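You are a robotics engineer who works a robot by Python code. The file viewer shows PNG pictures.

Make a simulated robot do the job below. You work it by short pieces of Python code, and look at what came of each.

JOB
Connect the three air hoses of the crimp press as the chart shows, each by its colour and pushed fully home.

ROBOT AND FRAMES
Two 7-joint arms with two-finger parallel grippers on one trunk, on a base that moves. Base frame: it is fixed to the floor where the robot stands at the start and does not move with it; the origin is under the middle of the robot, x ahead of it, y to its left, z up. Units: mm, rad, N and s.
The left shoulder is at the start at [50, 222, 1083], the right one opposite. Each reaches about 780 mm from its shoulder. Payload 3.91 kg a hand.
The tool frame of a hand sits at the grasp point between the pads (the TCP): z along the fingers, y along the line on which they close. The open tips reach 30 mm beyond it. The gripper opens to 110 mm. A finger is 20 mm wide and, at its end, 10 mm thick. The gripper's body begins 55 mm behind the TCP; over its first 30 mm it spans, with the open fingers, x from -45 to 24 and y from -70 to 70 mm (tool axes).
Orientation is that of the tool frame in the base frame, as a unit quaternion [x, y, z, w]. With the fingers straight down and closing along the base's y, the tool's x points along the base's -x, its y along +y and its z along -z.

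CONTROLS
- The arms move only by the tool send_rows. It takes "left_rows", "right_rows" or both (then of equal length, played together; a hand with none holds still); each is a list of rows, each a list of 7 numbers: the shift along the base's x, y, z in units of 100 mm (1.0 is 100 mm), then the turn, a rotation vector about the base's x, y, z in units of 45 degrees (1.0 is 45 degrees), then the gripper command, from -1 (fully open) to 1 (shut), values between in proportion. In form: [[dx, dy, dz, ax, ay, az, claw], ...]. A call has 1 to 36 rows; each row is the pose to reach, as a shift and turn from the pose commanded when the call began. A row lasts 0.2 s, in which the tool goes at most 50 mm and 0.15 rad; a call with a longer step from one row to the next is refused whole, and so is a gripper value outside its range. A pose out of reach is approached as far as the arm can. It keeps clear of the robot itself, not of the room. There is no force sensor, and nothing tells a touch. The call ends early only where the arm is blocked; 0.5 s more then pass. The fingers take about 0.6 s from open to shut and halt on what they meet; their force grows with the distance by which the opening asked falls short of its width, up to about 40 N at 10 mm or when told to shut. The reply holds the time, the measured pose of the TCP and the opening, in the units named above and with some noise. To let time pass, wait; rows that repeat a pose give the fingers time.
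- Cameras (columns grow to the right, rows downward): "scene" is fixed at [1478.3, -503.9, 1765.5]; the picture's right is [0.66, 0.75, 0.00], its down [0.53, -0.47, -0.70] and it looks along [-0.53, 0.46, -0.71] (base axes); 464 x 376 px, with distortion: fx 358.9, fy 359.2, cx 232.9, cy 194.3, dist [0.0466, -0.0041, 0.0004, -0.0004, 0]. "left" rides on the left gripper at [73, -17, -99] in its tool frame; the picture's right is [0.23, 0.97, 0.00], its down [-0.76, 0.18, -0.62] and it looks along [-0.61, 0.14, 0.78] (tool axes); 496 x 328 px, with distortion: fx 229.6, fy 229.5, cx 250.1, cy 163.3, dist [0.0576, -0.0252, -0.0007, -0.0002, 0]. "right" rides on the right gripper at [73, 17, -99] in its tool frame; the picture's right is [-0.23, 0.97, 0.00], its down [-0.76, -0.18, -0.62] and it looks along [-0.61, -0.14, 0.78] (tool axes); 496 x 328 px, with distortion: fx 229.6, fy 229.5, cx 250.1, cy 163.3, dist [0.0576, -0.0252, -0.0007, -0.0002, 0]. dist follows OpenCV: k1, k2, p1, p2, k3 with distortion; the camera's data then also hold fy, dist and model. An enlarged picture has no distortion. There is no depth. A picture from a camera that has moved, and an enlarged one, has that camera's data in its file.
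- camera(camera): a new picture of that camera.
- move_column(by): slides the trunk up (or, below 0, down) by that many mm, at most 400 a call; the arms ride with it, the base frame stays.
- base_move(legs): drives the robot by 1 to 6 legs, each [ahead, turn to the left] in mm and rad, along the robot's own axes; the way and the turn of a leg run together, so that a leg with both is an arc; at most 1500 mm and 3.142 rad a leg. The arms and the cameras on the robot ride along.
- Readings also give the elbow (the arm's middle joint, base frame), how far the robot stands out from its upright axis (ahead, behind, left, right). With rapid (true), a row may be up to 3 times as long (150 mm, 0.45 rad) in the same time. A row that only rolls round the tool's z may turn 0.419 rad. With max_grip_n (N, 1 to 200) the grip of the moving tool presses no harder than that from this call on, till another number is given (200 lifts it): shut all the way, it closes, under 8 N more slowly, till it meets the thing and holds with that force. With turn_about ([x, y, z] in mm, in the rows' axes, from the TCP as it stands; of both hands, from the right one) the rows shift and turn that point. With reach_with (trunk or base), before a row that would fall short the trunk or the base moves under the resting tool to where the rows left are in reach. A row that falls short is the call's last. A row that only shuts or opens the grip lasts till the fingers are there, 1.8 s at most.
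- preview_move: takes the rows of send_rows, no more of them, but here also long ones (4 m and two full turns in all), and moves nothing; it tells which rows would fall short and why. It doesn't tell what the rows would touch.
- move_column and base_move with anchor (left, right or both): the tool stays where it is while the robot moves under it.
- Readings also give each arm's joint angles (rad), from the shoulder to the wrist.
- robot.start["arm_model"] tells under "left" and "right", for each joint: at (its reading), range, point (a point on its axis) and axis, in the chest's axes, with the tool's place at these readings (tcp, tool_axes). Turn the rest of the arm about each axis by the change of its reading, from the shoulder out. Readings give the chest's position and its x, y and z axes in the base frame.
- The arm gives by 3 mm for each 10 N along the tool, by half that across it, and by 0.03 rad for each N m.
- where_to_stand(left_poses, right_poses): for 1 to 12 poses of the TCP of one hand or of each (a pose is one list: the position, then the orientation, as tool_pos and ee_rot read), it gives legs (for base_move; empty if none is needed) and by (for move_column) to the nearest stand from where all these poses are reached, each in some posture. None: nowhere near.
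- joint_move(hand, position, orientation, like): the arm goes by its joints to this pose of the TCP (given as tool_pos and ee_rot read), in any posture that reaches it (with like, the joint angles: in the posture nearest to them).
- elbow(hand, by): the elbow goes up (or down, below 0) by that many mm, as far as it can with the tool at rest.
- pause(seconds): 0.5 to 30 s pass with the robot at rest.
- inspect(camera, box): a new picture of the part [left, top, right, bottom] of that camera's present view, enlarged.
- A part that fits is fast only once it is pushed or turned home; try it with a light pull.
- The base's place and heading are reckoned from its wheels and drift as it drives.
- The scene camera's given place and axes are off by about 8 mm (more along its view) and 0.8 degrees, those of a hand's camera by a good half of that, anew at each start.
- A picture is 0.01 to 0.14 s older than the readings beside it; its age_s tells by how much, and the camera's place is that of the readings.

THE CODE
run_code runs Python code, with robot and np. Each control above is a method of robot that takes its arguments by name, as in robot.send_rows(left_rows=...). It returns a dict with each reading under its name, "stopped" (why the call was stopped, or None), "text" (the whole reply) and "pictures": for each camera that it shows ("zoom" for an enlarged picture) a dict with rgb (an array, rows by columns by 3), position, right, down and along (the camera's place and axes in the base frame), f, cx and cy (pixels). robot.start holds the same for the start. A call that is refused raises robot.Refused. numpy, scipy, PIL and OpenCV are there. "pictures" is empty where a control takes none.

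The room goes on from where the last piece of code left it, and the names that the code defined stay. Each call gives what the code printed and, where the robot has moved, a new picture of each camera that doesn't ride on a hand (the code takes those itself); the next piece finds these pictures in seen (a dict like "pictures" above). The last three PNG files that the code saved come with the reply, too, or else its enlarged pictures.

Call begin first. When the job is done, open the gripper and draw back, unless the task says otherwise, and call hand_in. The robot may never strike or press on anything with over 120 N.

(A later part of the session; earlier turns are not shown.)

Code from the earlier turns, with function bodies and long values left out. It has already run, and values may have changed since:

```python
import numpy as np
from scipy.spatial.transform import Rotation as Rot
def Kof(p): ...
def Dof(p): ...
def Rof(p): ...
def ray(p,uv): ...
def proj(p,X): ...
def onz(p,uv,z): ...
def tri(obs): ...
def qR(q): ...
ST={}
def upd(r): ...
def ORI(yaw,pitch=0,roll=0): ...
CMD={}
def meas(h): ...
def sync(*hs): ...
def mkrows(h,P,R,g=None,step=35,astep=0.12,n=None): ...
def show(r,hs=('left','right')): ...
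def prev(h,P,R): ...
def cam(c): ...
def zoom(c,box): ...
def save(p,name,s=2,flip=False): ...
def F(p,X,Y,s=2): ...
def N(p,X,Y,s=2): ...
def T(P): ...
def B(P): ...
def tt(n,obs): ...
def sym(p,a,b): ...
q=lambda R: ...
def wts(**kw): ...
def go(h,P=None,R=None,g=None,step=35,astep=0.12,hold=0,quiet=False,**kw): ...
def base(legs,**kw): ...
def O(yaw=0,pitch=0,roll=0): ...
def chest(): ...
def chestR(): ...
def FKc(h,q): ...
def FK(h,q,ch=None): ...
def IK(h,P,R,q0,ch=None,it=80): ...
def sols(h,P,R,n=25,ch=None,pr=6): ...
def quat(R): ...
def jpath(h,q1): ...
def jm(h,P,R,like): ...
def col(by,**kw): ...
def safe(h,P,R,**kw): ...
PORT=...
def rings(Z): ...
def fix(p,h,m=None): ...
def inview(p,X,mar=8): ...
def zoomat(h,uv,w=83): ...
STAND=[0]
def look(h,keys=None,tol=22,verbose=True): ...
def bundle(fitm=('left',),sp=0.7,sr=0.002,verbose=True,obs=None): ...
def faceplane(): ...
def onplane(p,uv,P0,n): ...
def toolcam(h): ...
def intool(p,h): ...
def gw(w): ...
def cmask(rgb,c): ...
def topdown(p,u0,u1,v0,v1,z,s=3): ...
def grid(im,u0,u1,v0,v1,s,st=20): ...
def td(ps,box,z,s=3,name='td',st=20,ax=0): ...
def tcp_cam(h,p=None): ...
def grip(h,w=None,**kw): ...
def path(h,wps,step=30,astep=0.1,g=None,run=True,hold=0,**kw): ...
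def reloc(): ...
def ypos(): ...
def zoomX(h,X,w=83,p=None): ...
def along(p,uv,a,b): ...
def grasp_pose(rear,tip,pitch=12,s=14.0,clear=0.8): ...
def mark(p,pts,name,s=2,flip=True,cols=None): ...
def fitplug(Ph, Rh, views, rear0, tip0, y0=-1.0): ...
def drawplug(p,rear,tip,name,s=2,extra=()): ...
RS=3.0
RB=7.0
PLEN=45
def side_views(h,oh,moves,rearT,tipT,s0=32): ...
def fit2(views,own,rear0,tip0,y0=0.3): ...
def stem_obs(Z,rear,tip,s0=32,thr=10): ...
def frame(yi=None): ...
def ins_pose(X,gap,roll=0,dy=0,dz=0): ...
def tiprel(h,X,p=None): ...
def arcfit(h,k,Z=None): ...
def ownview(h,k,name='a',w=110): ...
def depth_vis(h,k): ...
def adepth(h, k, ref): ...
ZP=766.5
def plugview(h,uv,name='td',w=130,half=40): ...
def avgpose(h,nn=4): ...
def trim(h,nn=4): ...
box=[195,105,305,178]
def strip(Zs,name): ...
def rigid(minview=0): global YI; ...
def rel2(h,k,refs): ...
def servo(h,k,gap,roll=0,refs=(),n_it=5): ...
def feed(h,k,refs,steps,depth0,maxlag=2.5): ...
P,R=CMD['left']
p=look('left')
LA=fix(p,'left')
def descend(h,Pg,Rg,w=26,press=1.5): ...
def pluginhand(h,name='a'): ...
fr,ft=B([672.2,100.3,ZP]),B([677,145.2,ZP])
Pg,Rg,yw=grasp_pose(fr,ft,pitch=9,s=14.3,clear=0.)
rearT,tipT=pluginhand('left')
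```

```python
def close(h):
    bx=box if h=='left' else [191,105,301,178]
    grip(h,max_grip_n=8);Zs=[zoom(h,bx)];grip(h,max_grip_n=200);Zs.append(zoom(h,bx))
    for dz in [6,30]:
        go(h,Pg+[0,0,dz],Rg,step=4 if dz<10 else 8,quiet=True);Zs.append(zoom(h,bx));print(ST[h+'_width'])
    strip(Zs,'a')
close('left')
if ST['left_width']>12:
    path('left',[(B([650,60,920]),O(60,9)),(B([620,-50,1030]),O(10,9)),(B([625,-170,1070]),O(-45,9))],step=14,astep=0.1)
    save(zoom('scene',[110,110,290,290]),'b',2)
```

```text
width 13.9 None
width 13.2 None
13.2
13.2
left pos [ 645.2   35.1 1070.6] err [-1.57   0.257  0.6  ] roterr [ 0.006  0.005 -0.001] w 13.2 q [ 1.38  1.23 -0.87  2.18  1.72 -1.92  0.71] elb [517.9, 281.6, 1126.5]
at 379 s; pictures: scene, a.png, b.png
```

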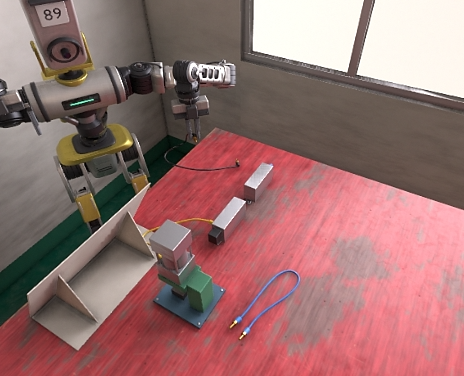

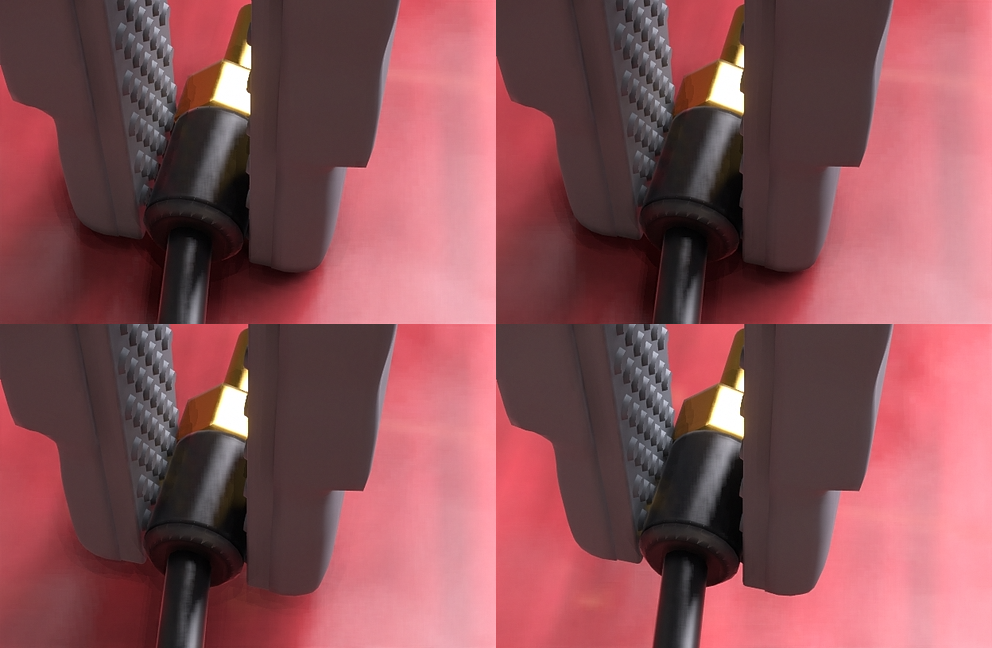

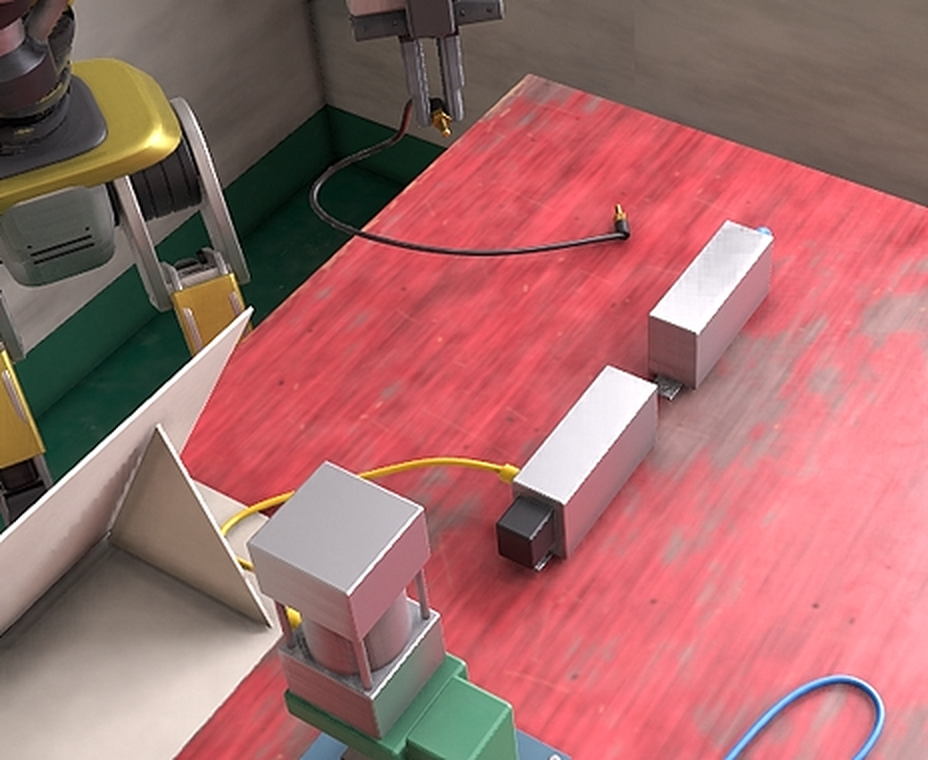

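```python
col(60)
path('left',[(B([720,-260,1100]),O(-15,9))],step=14,astep=0.1)
Ph,Rh=tcp_cam('left');ZLt=intool(zoomX('left',Ph+Rh@(tipT+rearT)/2,110),'left');drawplug(ZLt,rearT,tipT,'a')
save(zoom('scene',[110,110,290,290]),'b',2)
for roll in [20,35,50]:
    P,R=ins_pose(PORT['DOWN'],-22,roll);print(roll,T(P),'cam',T(P+R@np.array([77,-21,-97])),prev('left',P,R));sols('left',P,R,n=15,pr=2)
```

```text
chest [242.5, -167.0, 1192.6] None [387.0, 293.0, 567.0, 543.0]
left pos [ 764.4  -21.1 1100.5] err [-0.824 -0.324  0.5  ] roterr [-0.002  0.001 -0.002] w 13.2 q [ 1.52  0.89 -1.2   1.74  1.45 -1.83  1.09] elb [587.7, 204.8, 1198.2]
20 [ 758.126 -533.17  1034.291] cam [ 666.926 -523.991 1120.182] every row is in reach
  m0.51 [ 1.56  0.11 -1.47  0.73 -1.66  1.25 -1.95] elbT [ 596. -213. 1196.]
  m0.49 [ 1.48  0.09 -1.25  0.73 -1.87  1.33 -1.97] elbT [ 593. -216. 1177.]
35 [ 758.143 -527.336 1031.254] cam [ 667.007 -496.23  1111.912] every row is in reach
  m0.73 [ 1.5   0.33 -1.48  1.05 -1.63  0.97 -1.85] elbT [ 620. -152. 1179.]
  m0.72 [ 1.44  0.32 -1.37  1.05 -1.72  1.02 -1.86] elbT [ 619. -153. 1165.]
50 [ 758.157 -522.487 1026.81 ] cam [ 667.079 -471.556 1096.738] every row is in reach
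  m0.84 [ 1.27  0.44 -1.21  1.22  1.37 -0.81  1.27] elbT [ 620. -112. 1122.]
  m0.82 [ 1.57  0.47 -1.75  1.21  1.77 -0.53  1.27] elbT [ 630. -112. 1194.]
at 385 s; pictures: scene, a.png, b.png
```

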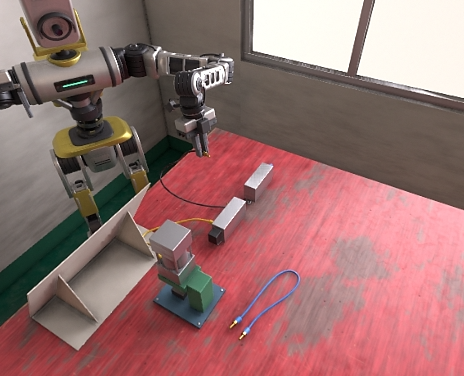

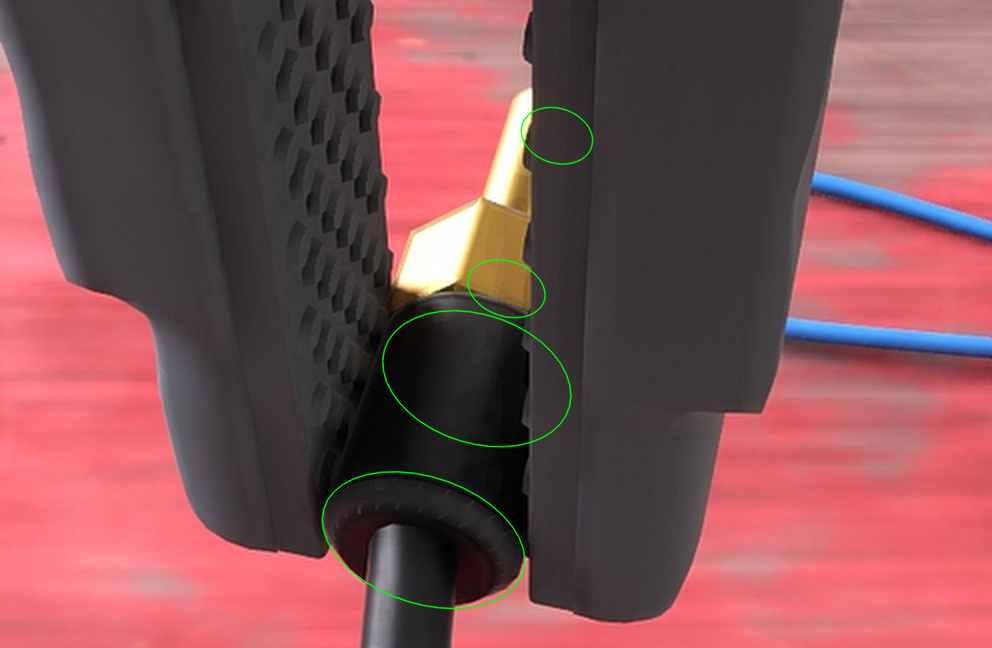

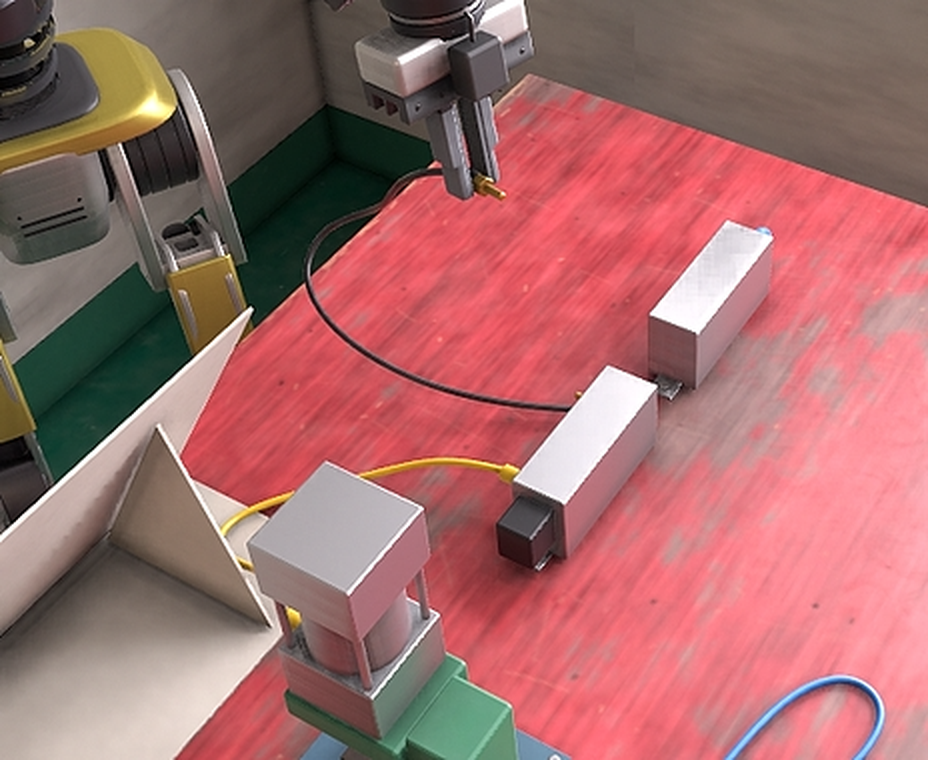

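```python
safe('right',B([440,-400,1180]),O(25,20),quiet=True)
p=look('right');save(p,'r',2,True);RA=fix(p,'right')
td([RA],(560,860,-420,60),766,2)
```

```text
right saw [('6', np.float64(2.0)), ('A', np.float64(1.6)), ('P', np.float64(1.4))]
at 387 s; pictures: scene, r.png, td.png
```

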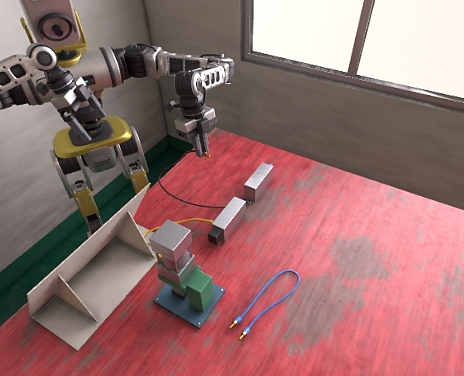

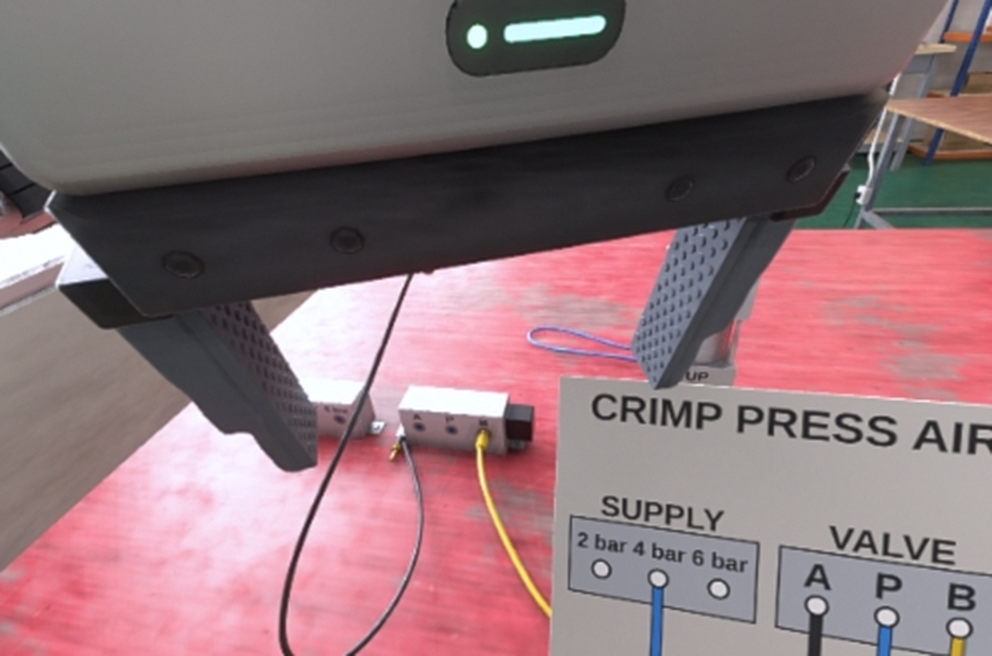

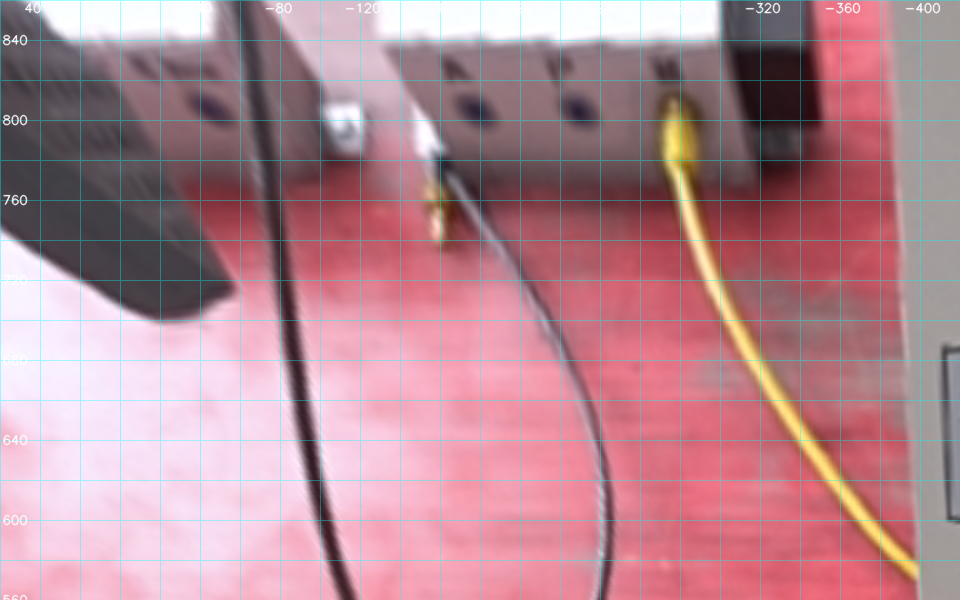

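```python
safe('right',B([400,-430,1180]),O(25,20),quiet=True)
path('left',[(B([660,-270,1010]),O(0,9)),(B([630,-260,920]),O(0,9))],step=12)
save(zoom('scene',[110,110,290,290]),'a',2)
path('left',[(B([640,-220,860]),O(0,9))],step=10)
save(zoom('scene',[110,110,290,290]),'b',2)
```

```text
left pos [678.2 -49.7 919.7] err [-1.576 -0.665 -0.3  ] roterr [ 0.001 -0.005 -0.009] w 13.2 q [ 1.14  0.92 -1.39  2.06  1.1  -1.55  1.66] elb [567.1, 215.7, 1121.3]
left pos [675.2  -8.  860.2] err [-1.511 -0.082  0.2  ] roterr [ 0.    -0.007  0.001] w 13.2 q [ 1.    1.03 -1.44  2.02  0.98 -1.38  1.6 ] elb [539.2, 241.8, 1106.8]
at 395 s; pictures: scene, a.png, b.png
```

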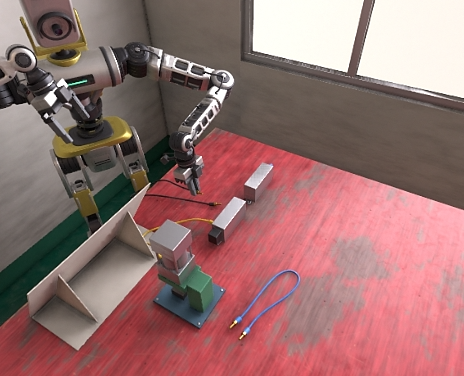

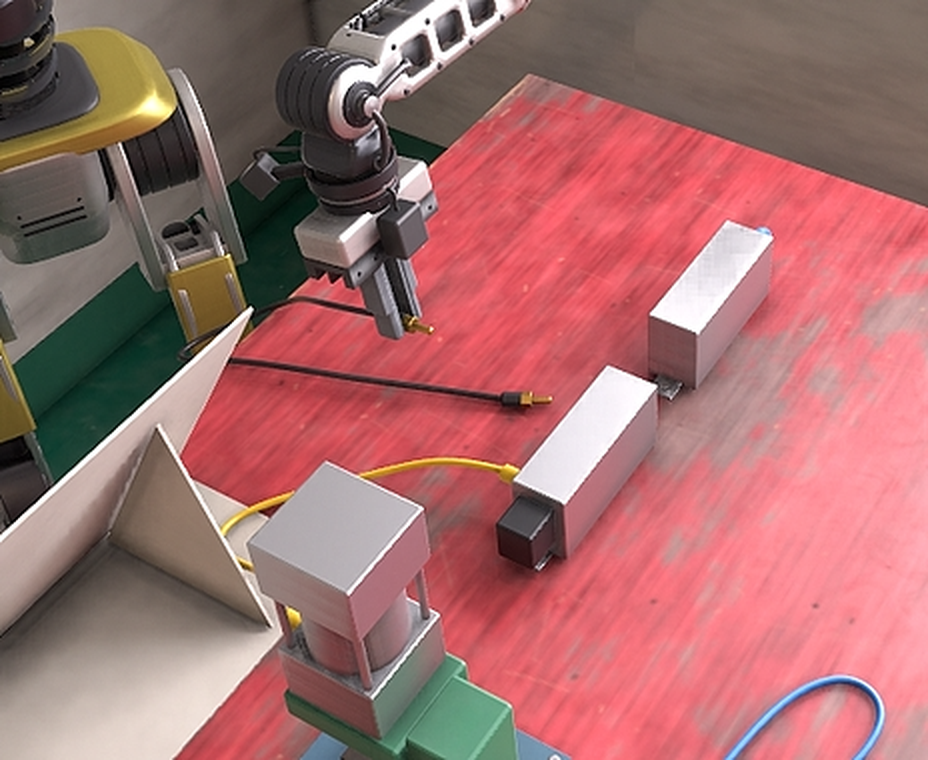

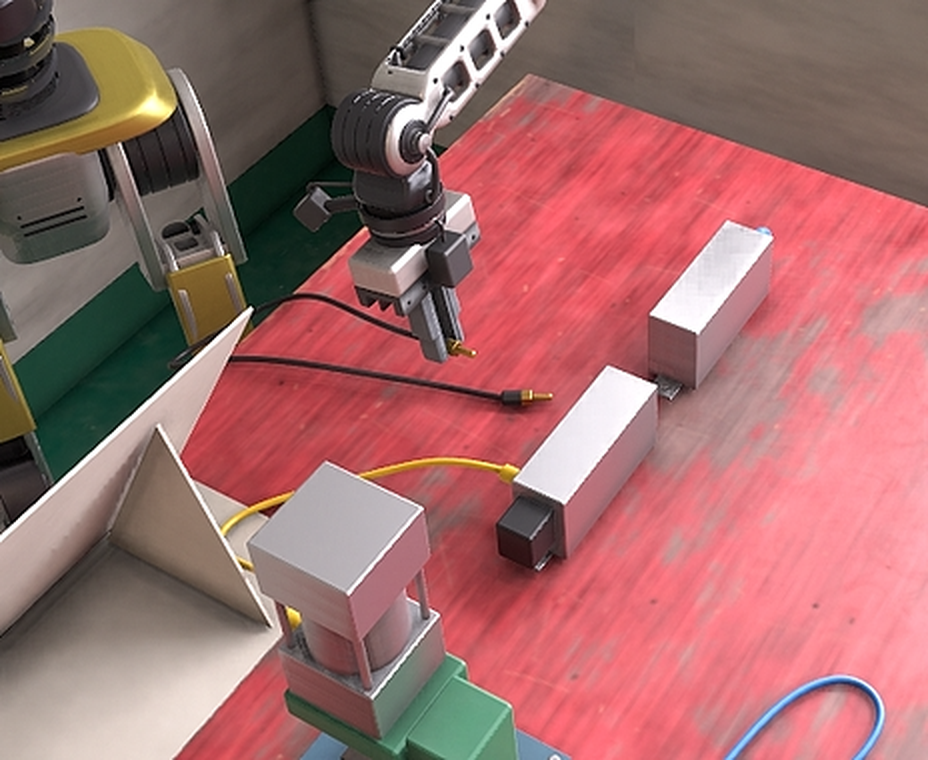

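```python
path('left',[(B([650,-100,850]),O(5,9)),(B([660,20,850]),O(15,9))],step=10)
save(zoom('scene',[110,110,290,290]),'a',2)
safe('right',B([340,-500,1180]),O(0,20),quiet=True)
r=base([[0,0.55]],anchor='left');STAND[0]+=1;show(r)
safe('right',B([560,-230,1050]),O(15,20))
p=look('right');save(p,'r',2,True)
```

```text
left pos [620.  225.8 849.3] err [-0.341 -0.424 -0.7  ] roterr [ 0.003 -0.007  0.001] w 13.2 q [ 0.79  1.69 -1.47  2.02  1.13 -0.88  1.35] elb [399.0, 331.8, 1212.6]
base [ 176.411 -236.029] 1.6389312705526466 dt 5.300000000000011 None [520.0, 293.0, 497.0, 518.0]
left pos [610.1 233.6 850.4] err [0. 0. 0.] roterr [0. 0. 0.] w 13.2 q [ 1.1   0.84 -1.44  1.62  1.11 -1.28  1.08] elb [323.4, 320.3, 1103.1]
right pos [ 549.8 -205.  1179.2] err [0. 0. 0.] roterr [0. 0. 0.] w 110.1 q [ 1.98  0.95 -1.21  2.44 -1.18  1.63 -2.11] elb [601.9, -516.2, 1279.9]
right pos [ 606.2  -45.4 1049.2] err [ 2.303 -2.868 -0.8  ] roterr [ 0.003 -0.003  0.   ] w 110.1 q [ 1.73  0.37 -1.62  2.06 -1.78  1.47 -1.67] elb [658.4, -347.8, 1239.1]
right saw [('2', np.float64(8.6)), ('6', np.float64(8.8)), ('A', np.float64(9.4)), ('P', np.float64(9.7))]
at 409 s; pictures: scene, a.png, r.png
```

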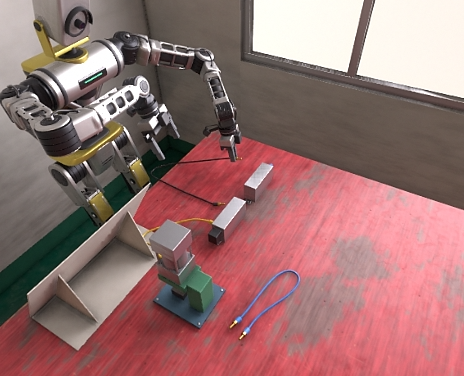

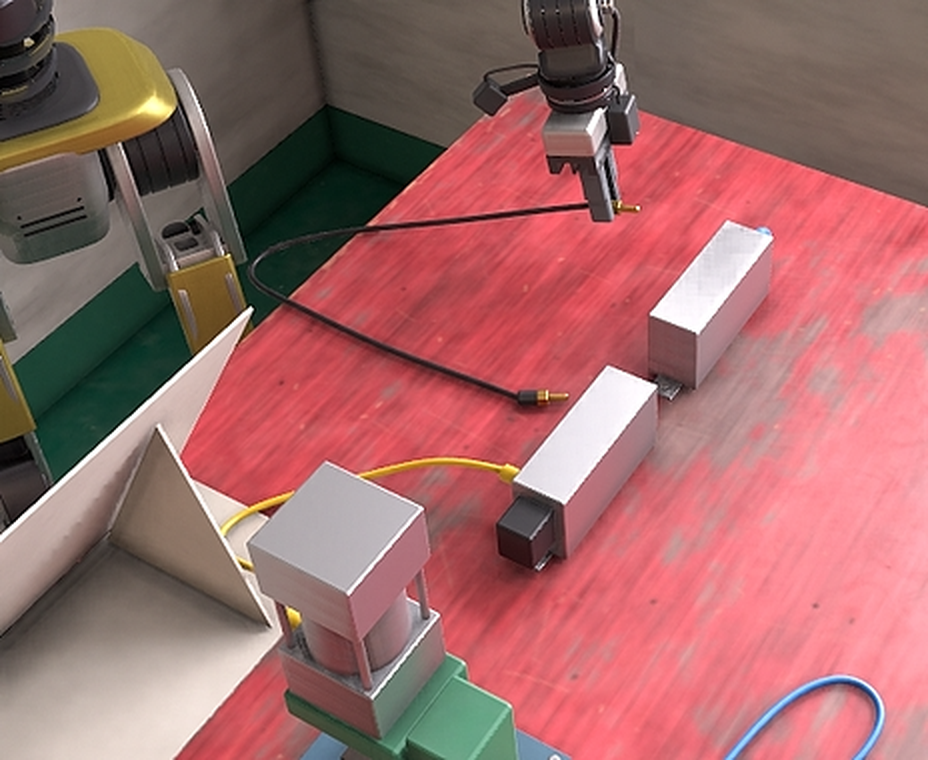

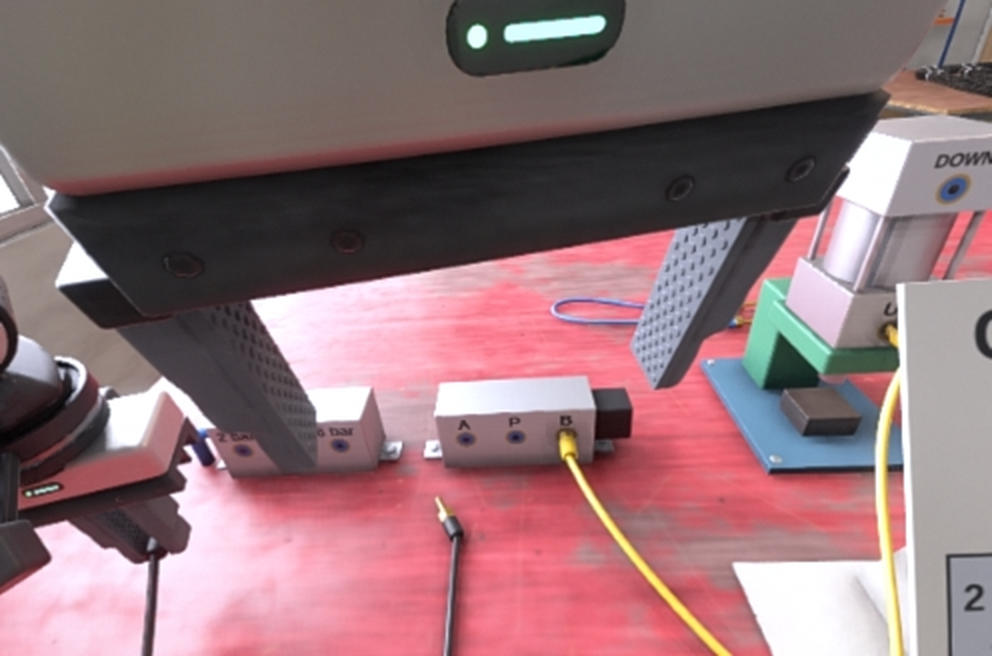

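```python
Rz,t=reloc()
for k in PORT: PORT[k]=Rz@PORT[k]+t
LEFTPLUG=(rearT.copy(),tipT.copy())
col(-50,anchor='left')
safe('right',B([640,-210,930]),O(15,20),quiet=True);look('right')
safe('right',B([690,-185,850]),O(25,10),g=gw(50));look('right')
print(T(ST['right_elbow']));rigid()
Z=plugview('right',(712,-175))
```

```text
rot 0.6644812185765087 shift [-0.427  9.358  0.   ] res 0.2896601700772976
chest [241.8, -166.8, 1146.0] None [520.0, 293.0, 506.0, 365.0]
right saw [('2', np.float64(0.5)), ('A', np.float64(0.5)), ('P', np.float64(0.4))]
right pos [712.6  41.3 850.2] err [-0.592  0.289  0.2  ] roterr [-0.003  0.003 -0.004] w 49.5 q [ 1.43  0.06 -1.74  1.16 -1.75  1.22 -2.39] elb [640.1, -259.3, 1098.2]
right saw [('A', np.float64(2.7))]
[ 526.309 -447.173 1098.2  ]
shift [-0.355  0.048 -0.808] rot mrad 0.1 YI 0.50 maxres 1.6 {'4': [770.2, -11.6, 799.0], 'A': [772.0, -183.4, 798.6], 'P': [772.3, -231.5, 798.6], 'UP': [775.7, -532.4, 899.4], 'DOWN': [775.6, -532.4, 1009.8]}
at 412 s; pictures: scene, td.png
```

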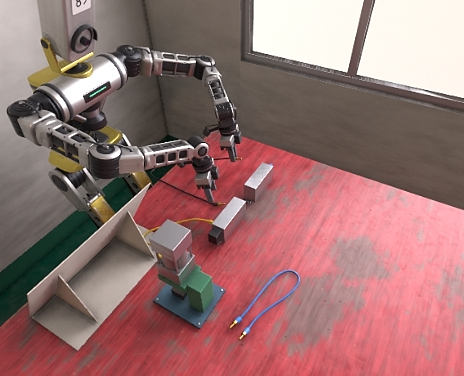

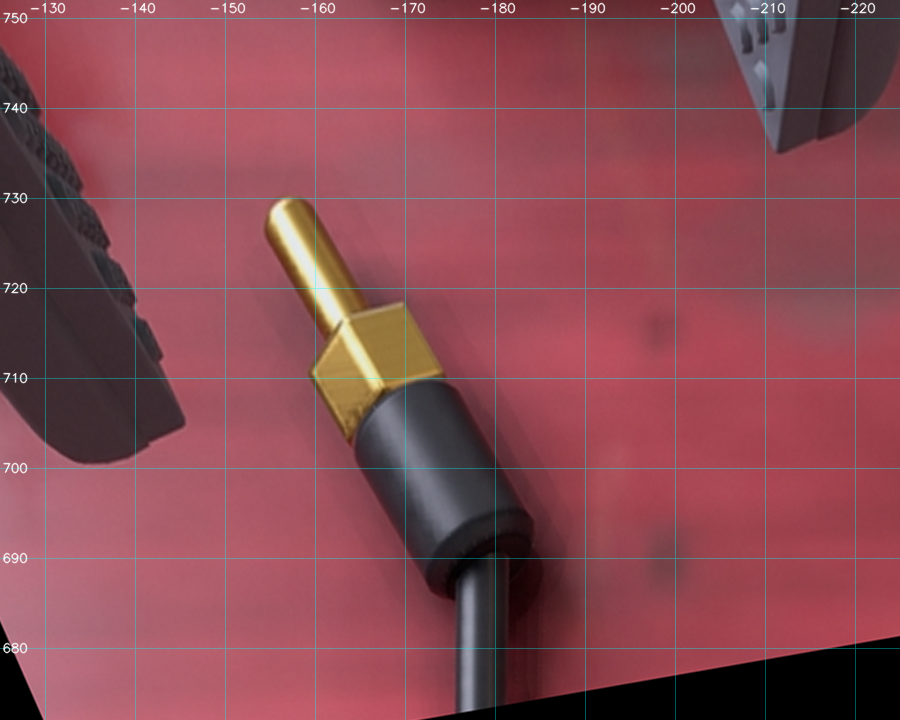

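```python
r=upd(robot.elbow(hand='right',by=50));print(T(ST['right_elbow']),ST['right_joint angles'])
fr,ft=B([689,-178.7,ZP]),B([728.3,-156.6,ZP])
Pg,Rg,yw=grasp_pose(fr,ft,pitch=10,s=14.3,clear=0.)
print(prev('right',Pg,Rg))
descend('right',Pg,Rg,press=0.5);print(T(ST['right_elbow']),ST['right_joint angles'])
rearR,tipR=pluginhand('right');print(rearR,tipR)
Zt=intool(zoom('right',[186,100,306,180]),'right');print(Zt['position'])
```

```text
[ 531.989 -428.723 1152.6  ] [1.595, -0.003, -2.051, 1.157, -1.471, 1.016, -2.381]
every row is in reach
offset [-0.006  0.592 -1.302] [-4.02   2.769  1.041]
6 [0.949 0.841 6.286]
2 [-0.355  1.509  1.861]
-0.5 [-0.594  1.083  0.258]
[ 527.097 -405.618 1105.2  ] [1.442, -0.082, -2.068, 0.96, -1.501, 0.949, -2.539]
[13.342 -0.    23.318] [-30.974  -0.     31.132]
[  77.087   17.307 -105.726]
at 418 s; pictures: scene, a.png
```

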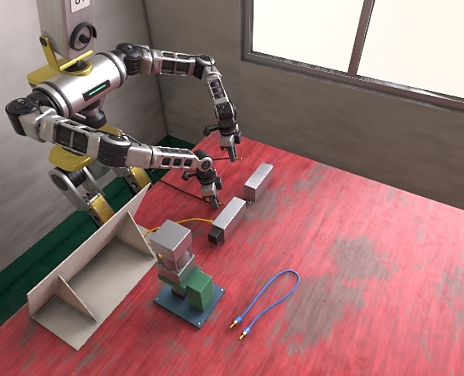

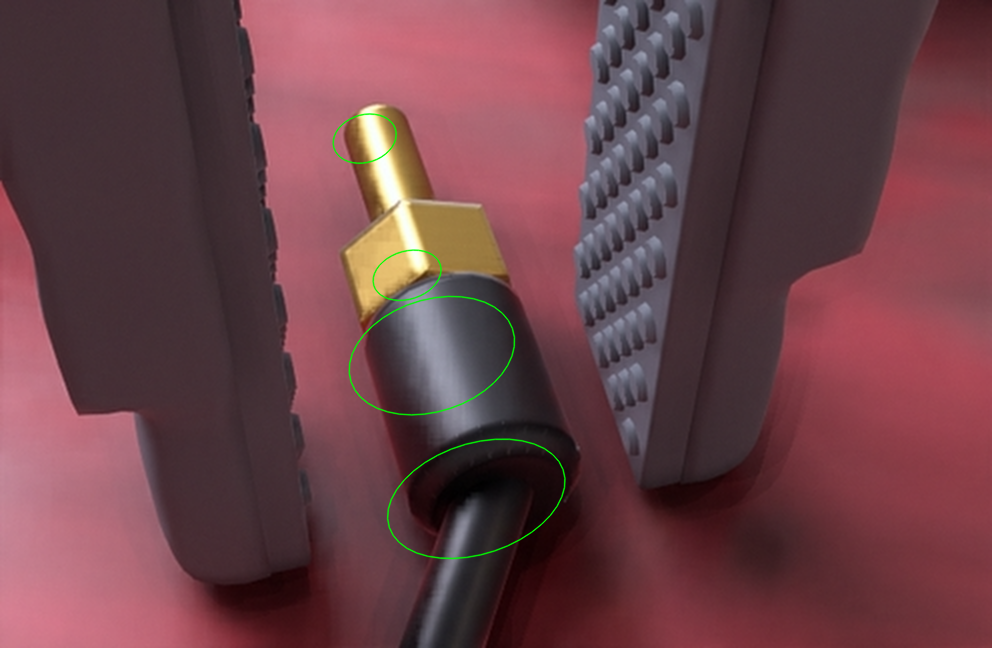

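```python
go('right',Pg+[0,0,-2]+B([0.6,-0.5,0]),Rg,step=4,hold=1,quiet=True);print(T(tcp_cam('right')[0]-Pg))
close('right')
print(ST['left_width'])
```

```text
[-0.483 -0.103 -0.388]
width 13.9 None
width 13.4 None
13.3
13.3
13.2
at 422 s; pictures: scene, a.png
```

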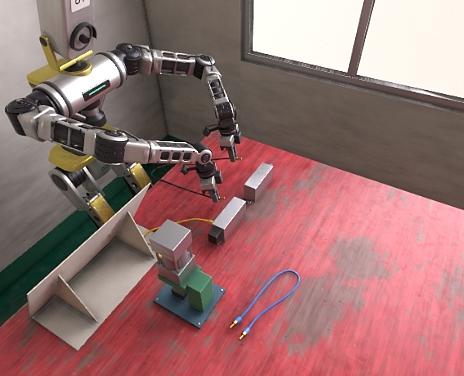

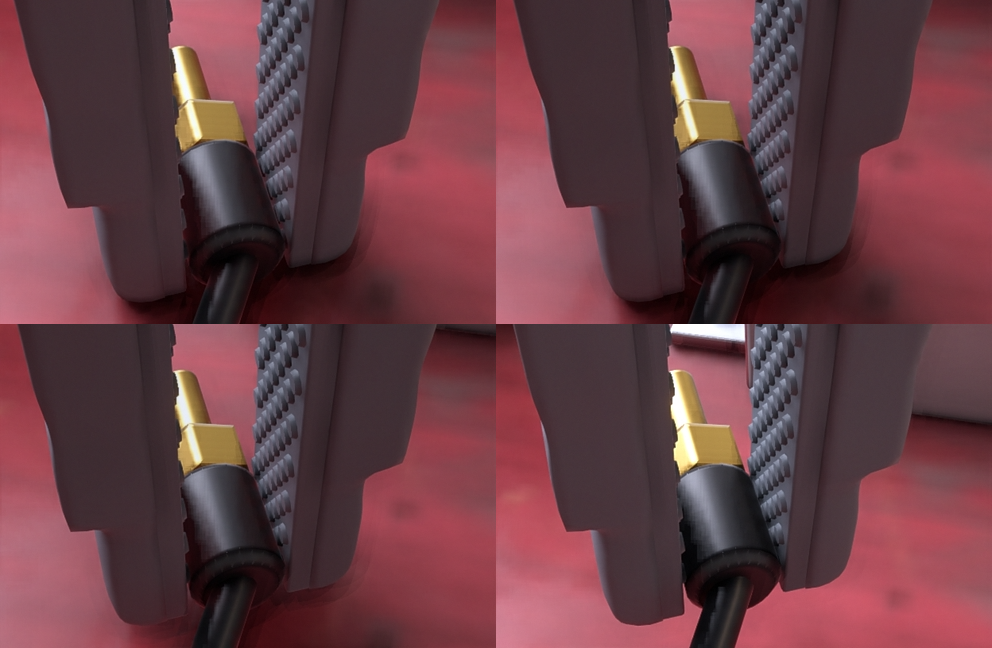

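```python
safe('right',B([670,-190,900]),O(45,32),step=12,quiet=True)
safe('left',B([720,20,880]),O(-55,9),step=12,quiet=True)
rearT,tipT=LEFTPLUG
SVL=side_views('left','right',[None,('left',B([725,10,890]),O(-60,9)),('right',B([675,-180,890]),O(50,35)),('left',B([720,0,880]),O(-55,9)),('right',B([680,-175,900]),O(55,35)),('left',B([725,5,895]),O(-60,9))],rearT,tipT)
r_,t_=fit2(SVL,[],rearT,tipT)
Z,Ph_,Rh_,_=SVL[-1];drawplug(Z,Ph_+Rh_@r_,Ph_+Rh_@t_,'a')
Ph,Rh=tcp_cam('left');ZLt=intool(zoomX('left',Ph+Rh@(tipT+rearT)/2,110),'left');drawplug(ZLt,r_,t_,'b')
```

```text
n 7 [ 6.2  6.1  6.2  6.2  6.2  6.2 45.9]
  n 7 [ 6.3  6.2  6.2  6.3  6.2  6.3 46. ]
  n 7 [ 6.2  6.2  6.2  6.2  6.2  6.3 46.1]
  n 7 [ 6.2  6.2  6.2  6.3  6.2  6.2 45.9]
  n 7 [ 6.3  6.2  6.2  6.4  5.5  5.5 46. ]
  n 7 [ 5.5  5.5  5.5  6.3  6.3  6.2 46.2]
rear [12.927  0.437 24.526] tip [-31.942   0.199  27.948] pitch 4.4 yaw -0.3 maxres 3.8
shifts [[0.2, -0.3, 0.9], [0.2, -0.2, 0.5], [-0.5, 0.4, -0.6], [-0.7, 0.6, -1.2], [-0.3, 0.2, -0.1], [1.0, -0.7, 0.6]]
at 430 s; pictures: scene, a.png, b.png
```

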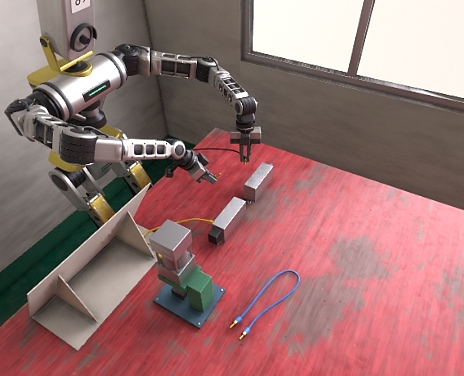

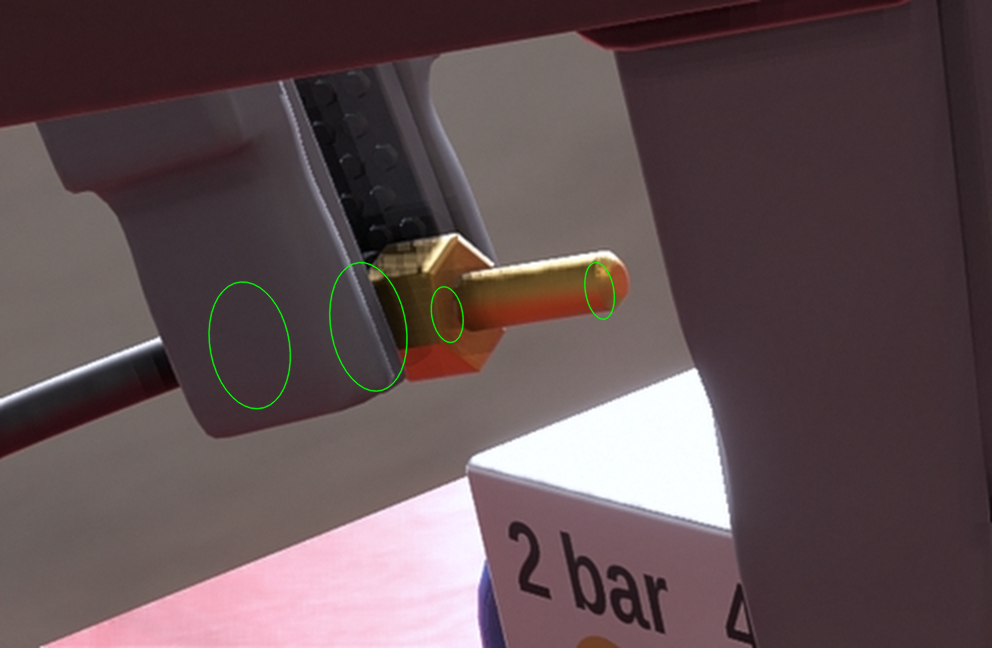

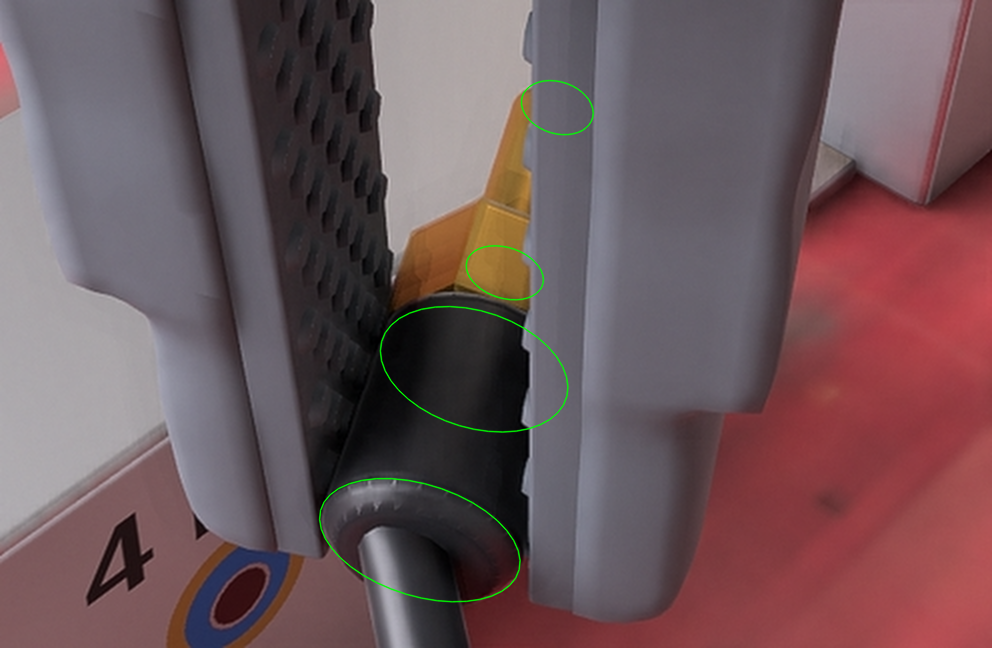

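```python
own=[(ZLt,'e',486,196,RS),(ZLt,'e',514,104,RS),(ZLt,'e',332,485,RB),(ZLt,'e',388,322,RB)]
LEFTPLUG=fit2(SVL,own,r_,t_)
safe('left',B([680,20,910]),O(-50,33),step=12,quiet=True)
safe('right',B([720,-170,890]),O(55,10),step=12,quiet=True)
SVR=side_views('right','left',[None,('right',B([715,-165,880]),O(50,10)),('left',B([680,15,900]),O(-55,35)),('right',B([720,-160,890]),O(55,10)),('left',B([675,15,910]),O(-52,33)),('right',B([715,-165,895]),O(50,10))],rearR,tipR)
r_,t_=fit2(SVR,[],rearR,tipR,0)
Z,Ph_,Rh_,_=SVR[-1];drawplug(Z,Ph_+Rh_@r_,Ph_+Rh_@t_,'a')
Ph,Rh=tcp_cam('right');ZRt=intool(zoomX('right',Ph+Rh@(tipR+rearR)/2,110),'right');drawplug(ZRt,r_,t_,'b')
```

```text
rear [13.1    0.211 24.474] tip [-31.758   0.571  28.033] pitch 4.5 yaw 0.5 maxres 3.8
shifts [[0.2, -0.3, 0.9], [0.2, -0.2, 0.5], [-0.5, 0.4, -0.6], [-0.7, 0.5, -1.2], [-0.3, 0.2, -0.1], [1.0, -0.6, 0.6]]
NOT MOVED: right hand would fall short: row 2 (row 2: joint 7 at its end (1 is at the shoulder); short by 8.0 mm and 0.087 rad; another posture of the arm reaches the last pose; with reach_with the robot looks for a place from which the rows are in reach)
  n 6 [6.1 6.2 6.3 6.  6.  6.1]
  n 7 [ 5.5  5.5  5.5  5.5  5.5  5.5 45.7]
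  n 7 [ 5.5  5.5  5.5  5.5  5.5  5.5 45.7]
NOT MOVED: right hand would fall short: row 1 (row 1: joint 7 at its end (1 is at the shoulder); short by 10.0 mm and 0.07 rad; another posture of the arm reaches the last pose; with reach_with the robot looks for a place from which the rows are in reach)
  n 7 [ 5.5  5.5  5.5  5.5  5.5  5.5 45.6]
  n 7 [ 5.5  5.5  5.5  5.5  5.5  5.5 45.7]
rear [12.97   0.242 24.446] tip [-31.565   0.215  30.897] pitch 8.2 yaw -0.0 maxres 1.1
shifts [[0.0, -0.0, 0.3], [0.1, 0.2, 0.5], [0.1, 0.1, 0.1], [-0.3, -0.2, -0.2], [0.0, -0.1, -0.7]]
at 434 s; pictures: scene, a.png, b.png
```

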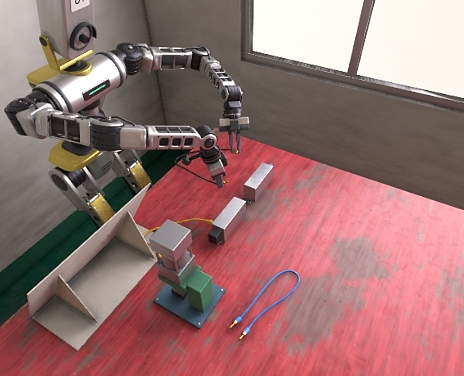

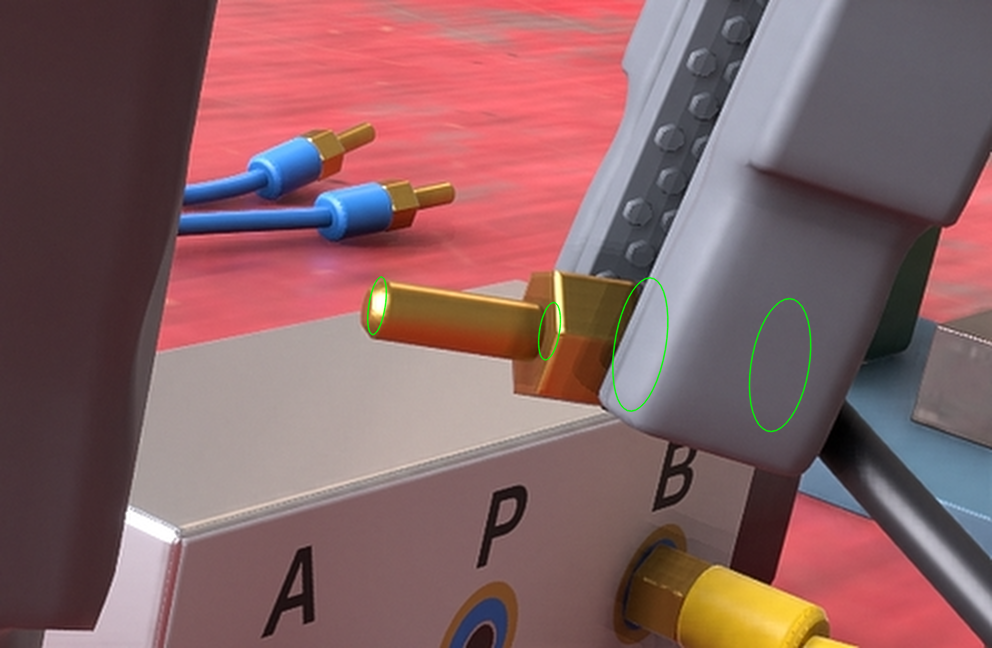

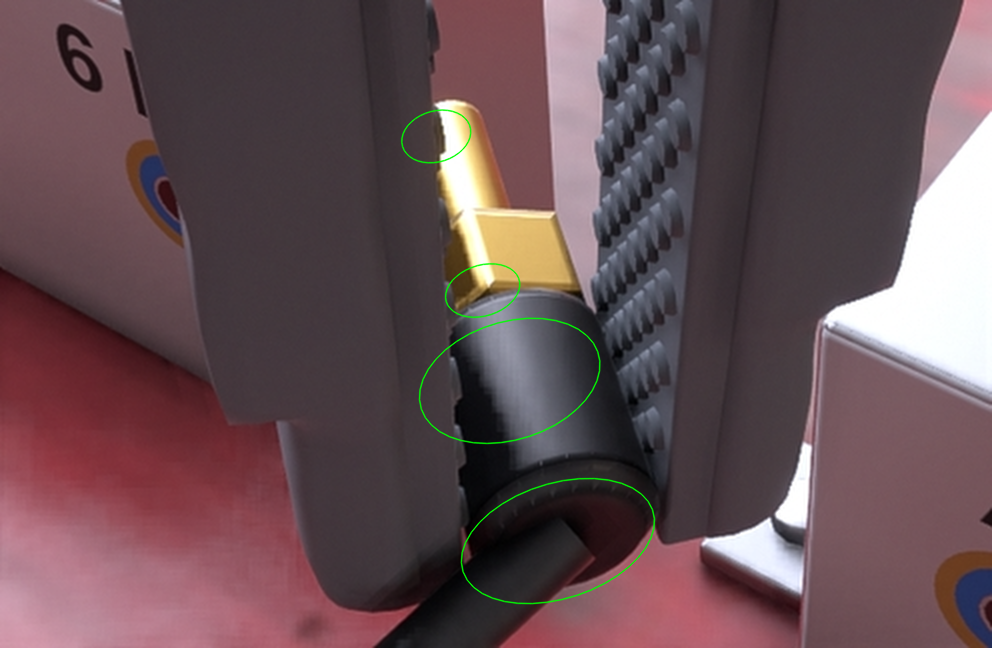

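```python
own=[(ZRt,'e',481,122,RS),(ZRt,'e',507,203,RS),(ZRt,'e',592,312,RB),(ZRt,'e',645,468,RB),(ZRt,'p',447,127,PLEN-0.6),(ZRt,'p',447,127,PLEN-0.6),(ZRt,'p',558,523,1.2)]
RIGHTPLUG=fit2(SVR,own,r_,t_,0)
drawplug(ZRt,*RIGHTPLUG,'b')
path('right',[(B([700,-220,1000]),O(20,10)),(B([700,-330,1110]),O(0,10))],step=14)
rearT,tipT=LEFTPLUG
P,R=ins_pose(PORT['A'],50,dz=40)
safe('left',B([680,-40,880]),R,step=14,quiet=True)
path('right',[(B([700,-430,1130]),O(0,10))],step=14)
safe('left',P,R,step=14);print(T(ST['left_elbow']),T(ST['right_elbow']))
look('left',['2','4','6','A','P'])
save(zoom('scene',[110,110,290,290]),'a',2)
```

```text
rear [12.55  -0.07  24.015] tip [-31.933  -0.796  30.777] pitch 8.6 yaw -0.9 maxres 1.8
shifts [[0.0, -0.0, 0.1], [-0.5, -0.1, 0.1], [-0.5, -0.2, -0.2], [-0.8, -0.5, -0.6], [-0.5, -0.4, -1.0]]
right pos [ 767.7  -94.7 1110.6] err [-0.515 -1.184  0.6  ] roterr [ 0.005 -0.003 -0.003] w 13.4 q [ 2.19  0.38 -2.04  1.41 -1.11  1.37 -2.23] elb [616.2, -367.5, 1312.6]
right pos [ 800.  -189.2 1130.8] err [ 0.385 -0.742  0.8  ] roterr [ 0.005 -0.003 -0.003] w 13.1 q [ 2.25  0.62 -2.08  1.45 -1.14  1.44 -2.41] elb [610.9, -439.0, 1307.3]
left pos [711.4  40.3 864.7] err [ 0.175 -0.642  0.623] roterr [ 0.002 -0.006  0.002] w 13.2 q [ 1.26  0.24 -1.43  1.28  1.19 -1.5   1.01] elb [458.8, 203.6, 1065.7]
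[ 499.525   49.243 1065.7  ] [ 436.628 -609.103 1307.1  ]
left saw [('2', np.float64(0.7)), ('4', np.float64(0.5)), ('6', np.float64(0.3)), ('P', np.float64(0.7))]
at 446 s; pictures: scene, b.png, a.png
```

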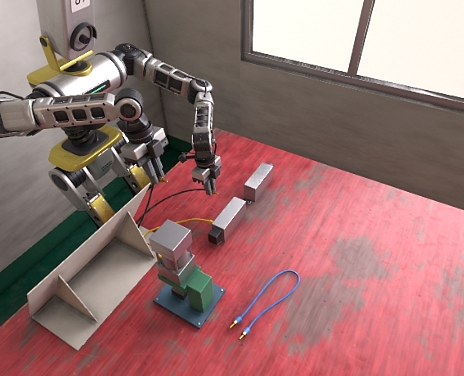

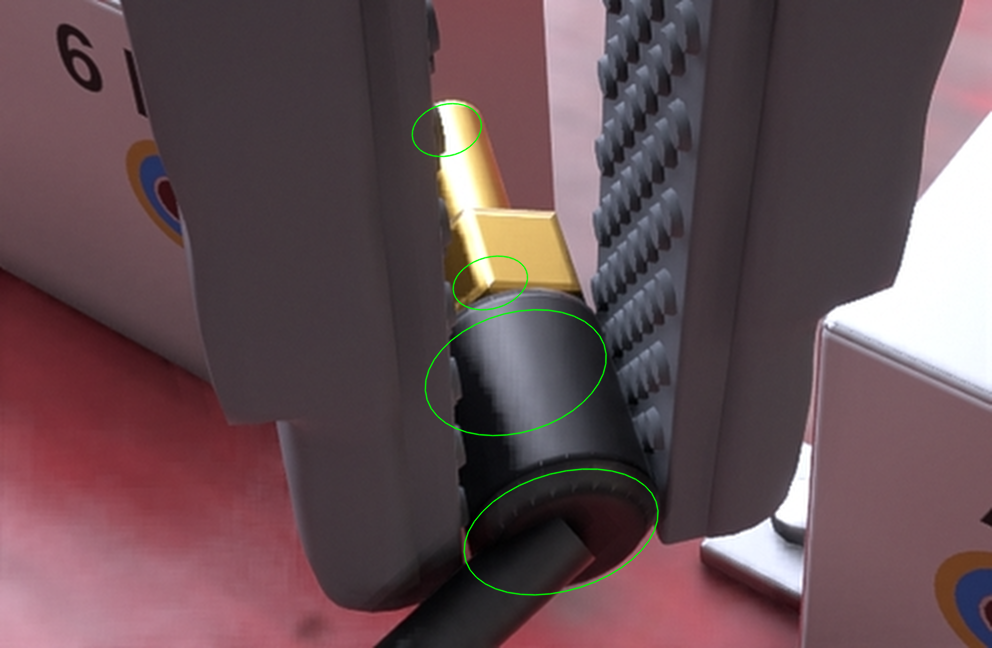

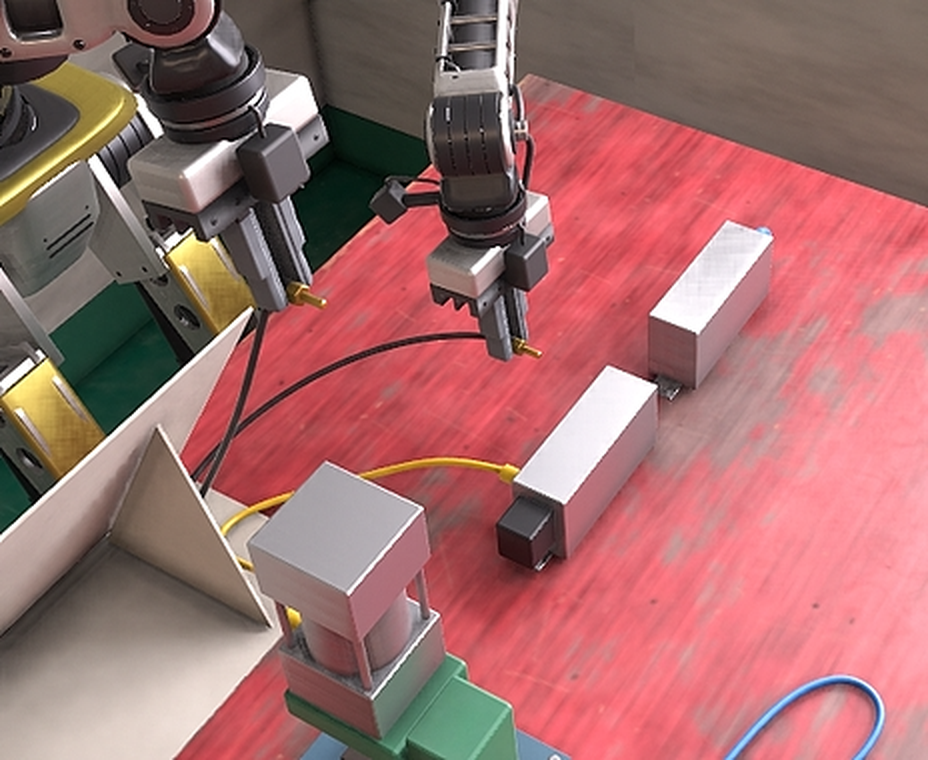

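```python
rigid()
P,R=ins_pose(PORT['A'],14);safe('left',P,R,step=10,hold=1)
e=servo('left','A',3.5,0,['P','6'],n_it=7)
ownview('left','A');
```

```text
shift [ 0.5    0.153 -0.439] rot mrad 1.9 YI 0.61 maxres 1.6 {'4': [770.3, -11.5, 798.6], 'A': [772.4, -183.3, 798.2], 'P': [772.8, -231.3, 798.2], 'UP': [776.8, -532.3, 899.0], 'DOWN': [776.7, -532.2, 1009.4]}
left pos [748.   52.4 823.6] err [ 2.327 -0.329 -0.038] roterr [ 0.    -0.006 -0.   ] w 13.2 q [ 1.22  0.12 -1.44  0.97  1.17 -1.39  0.83] elb [474.4, 171.3, 1053.0]
tip [-11.79  -1.22   0.24] => [-11.5   -1.14   0.38] ang [-0.11  0.4 ] [('A', 39), ('P', 120), ('6', 120)]
tip [-3.86  0.52  0.24] => [-3.67 -0.1  -0.24] ang [-0.04  0.12] [('A', 36), ('P', 120), ('6', 120)]
at 449 s; pictures: scene, a.png
```

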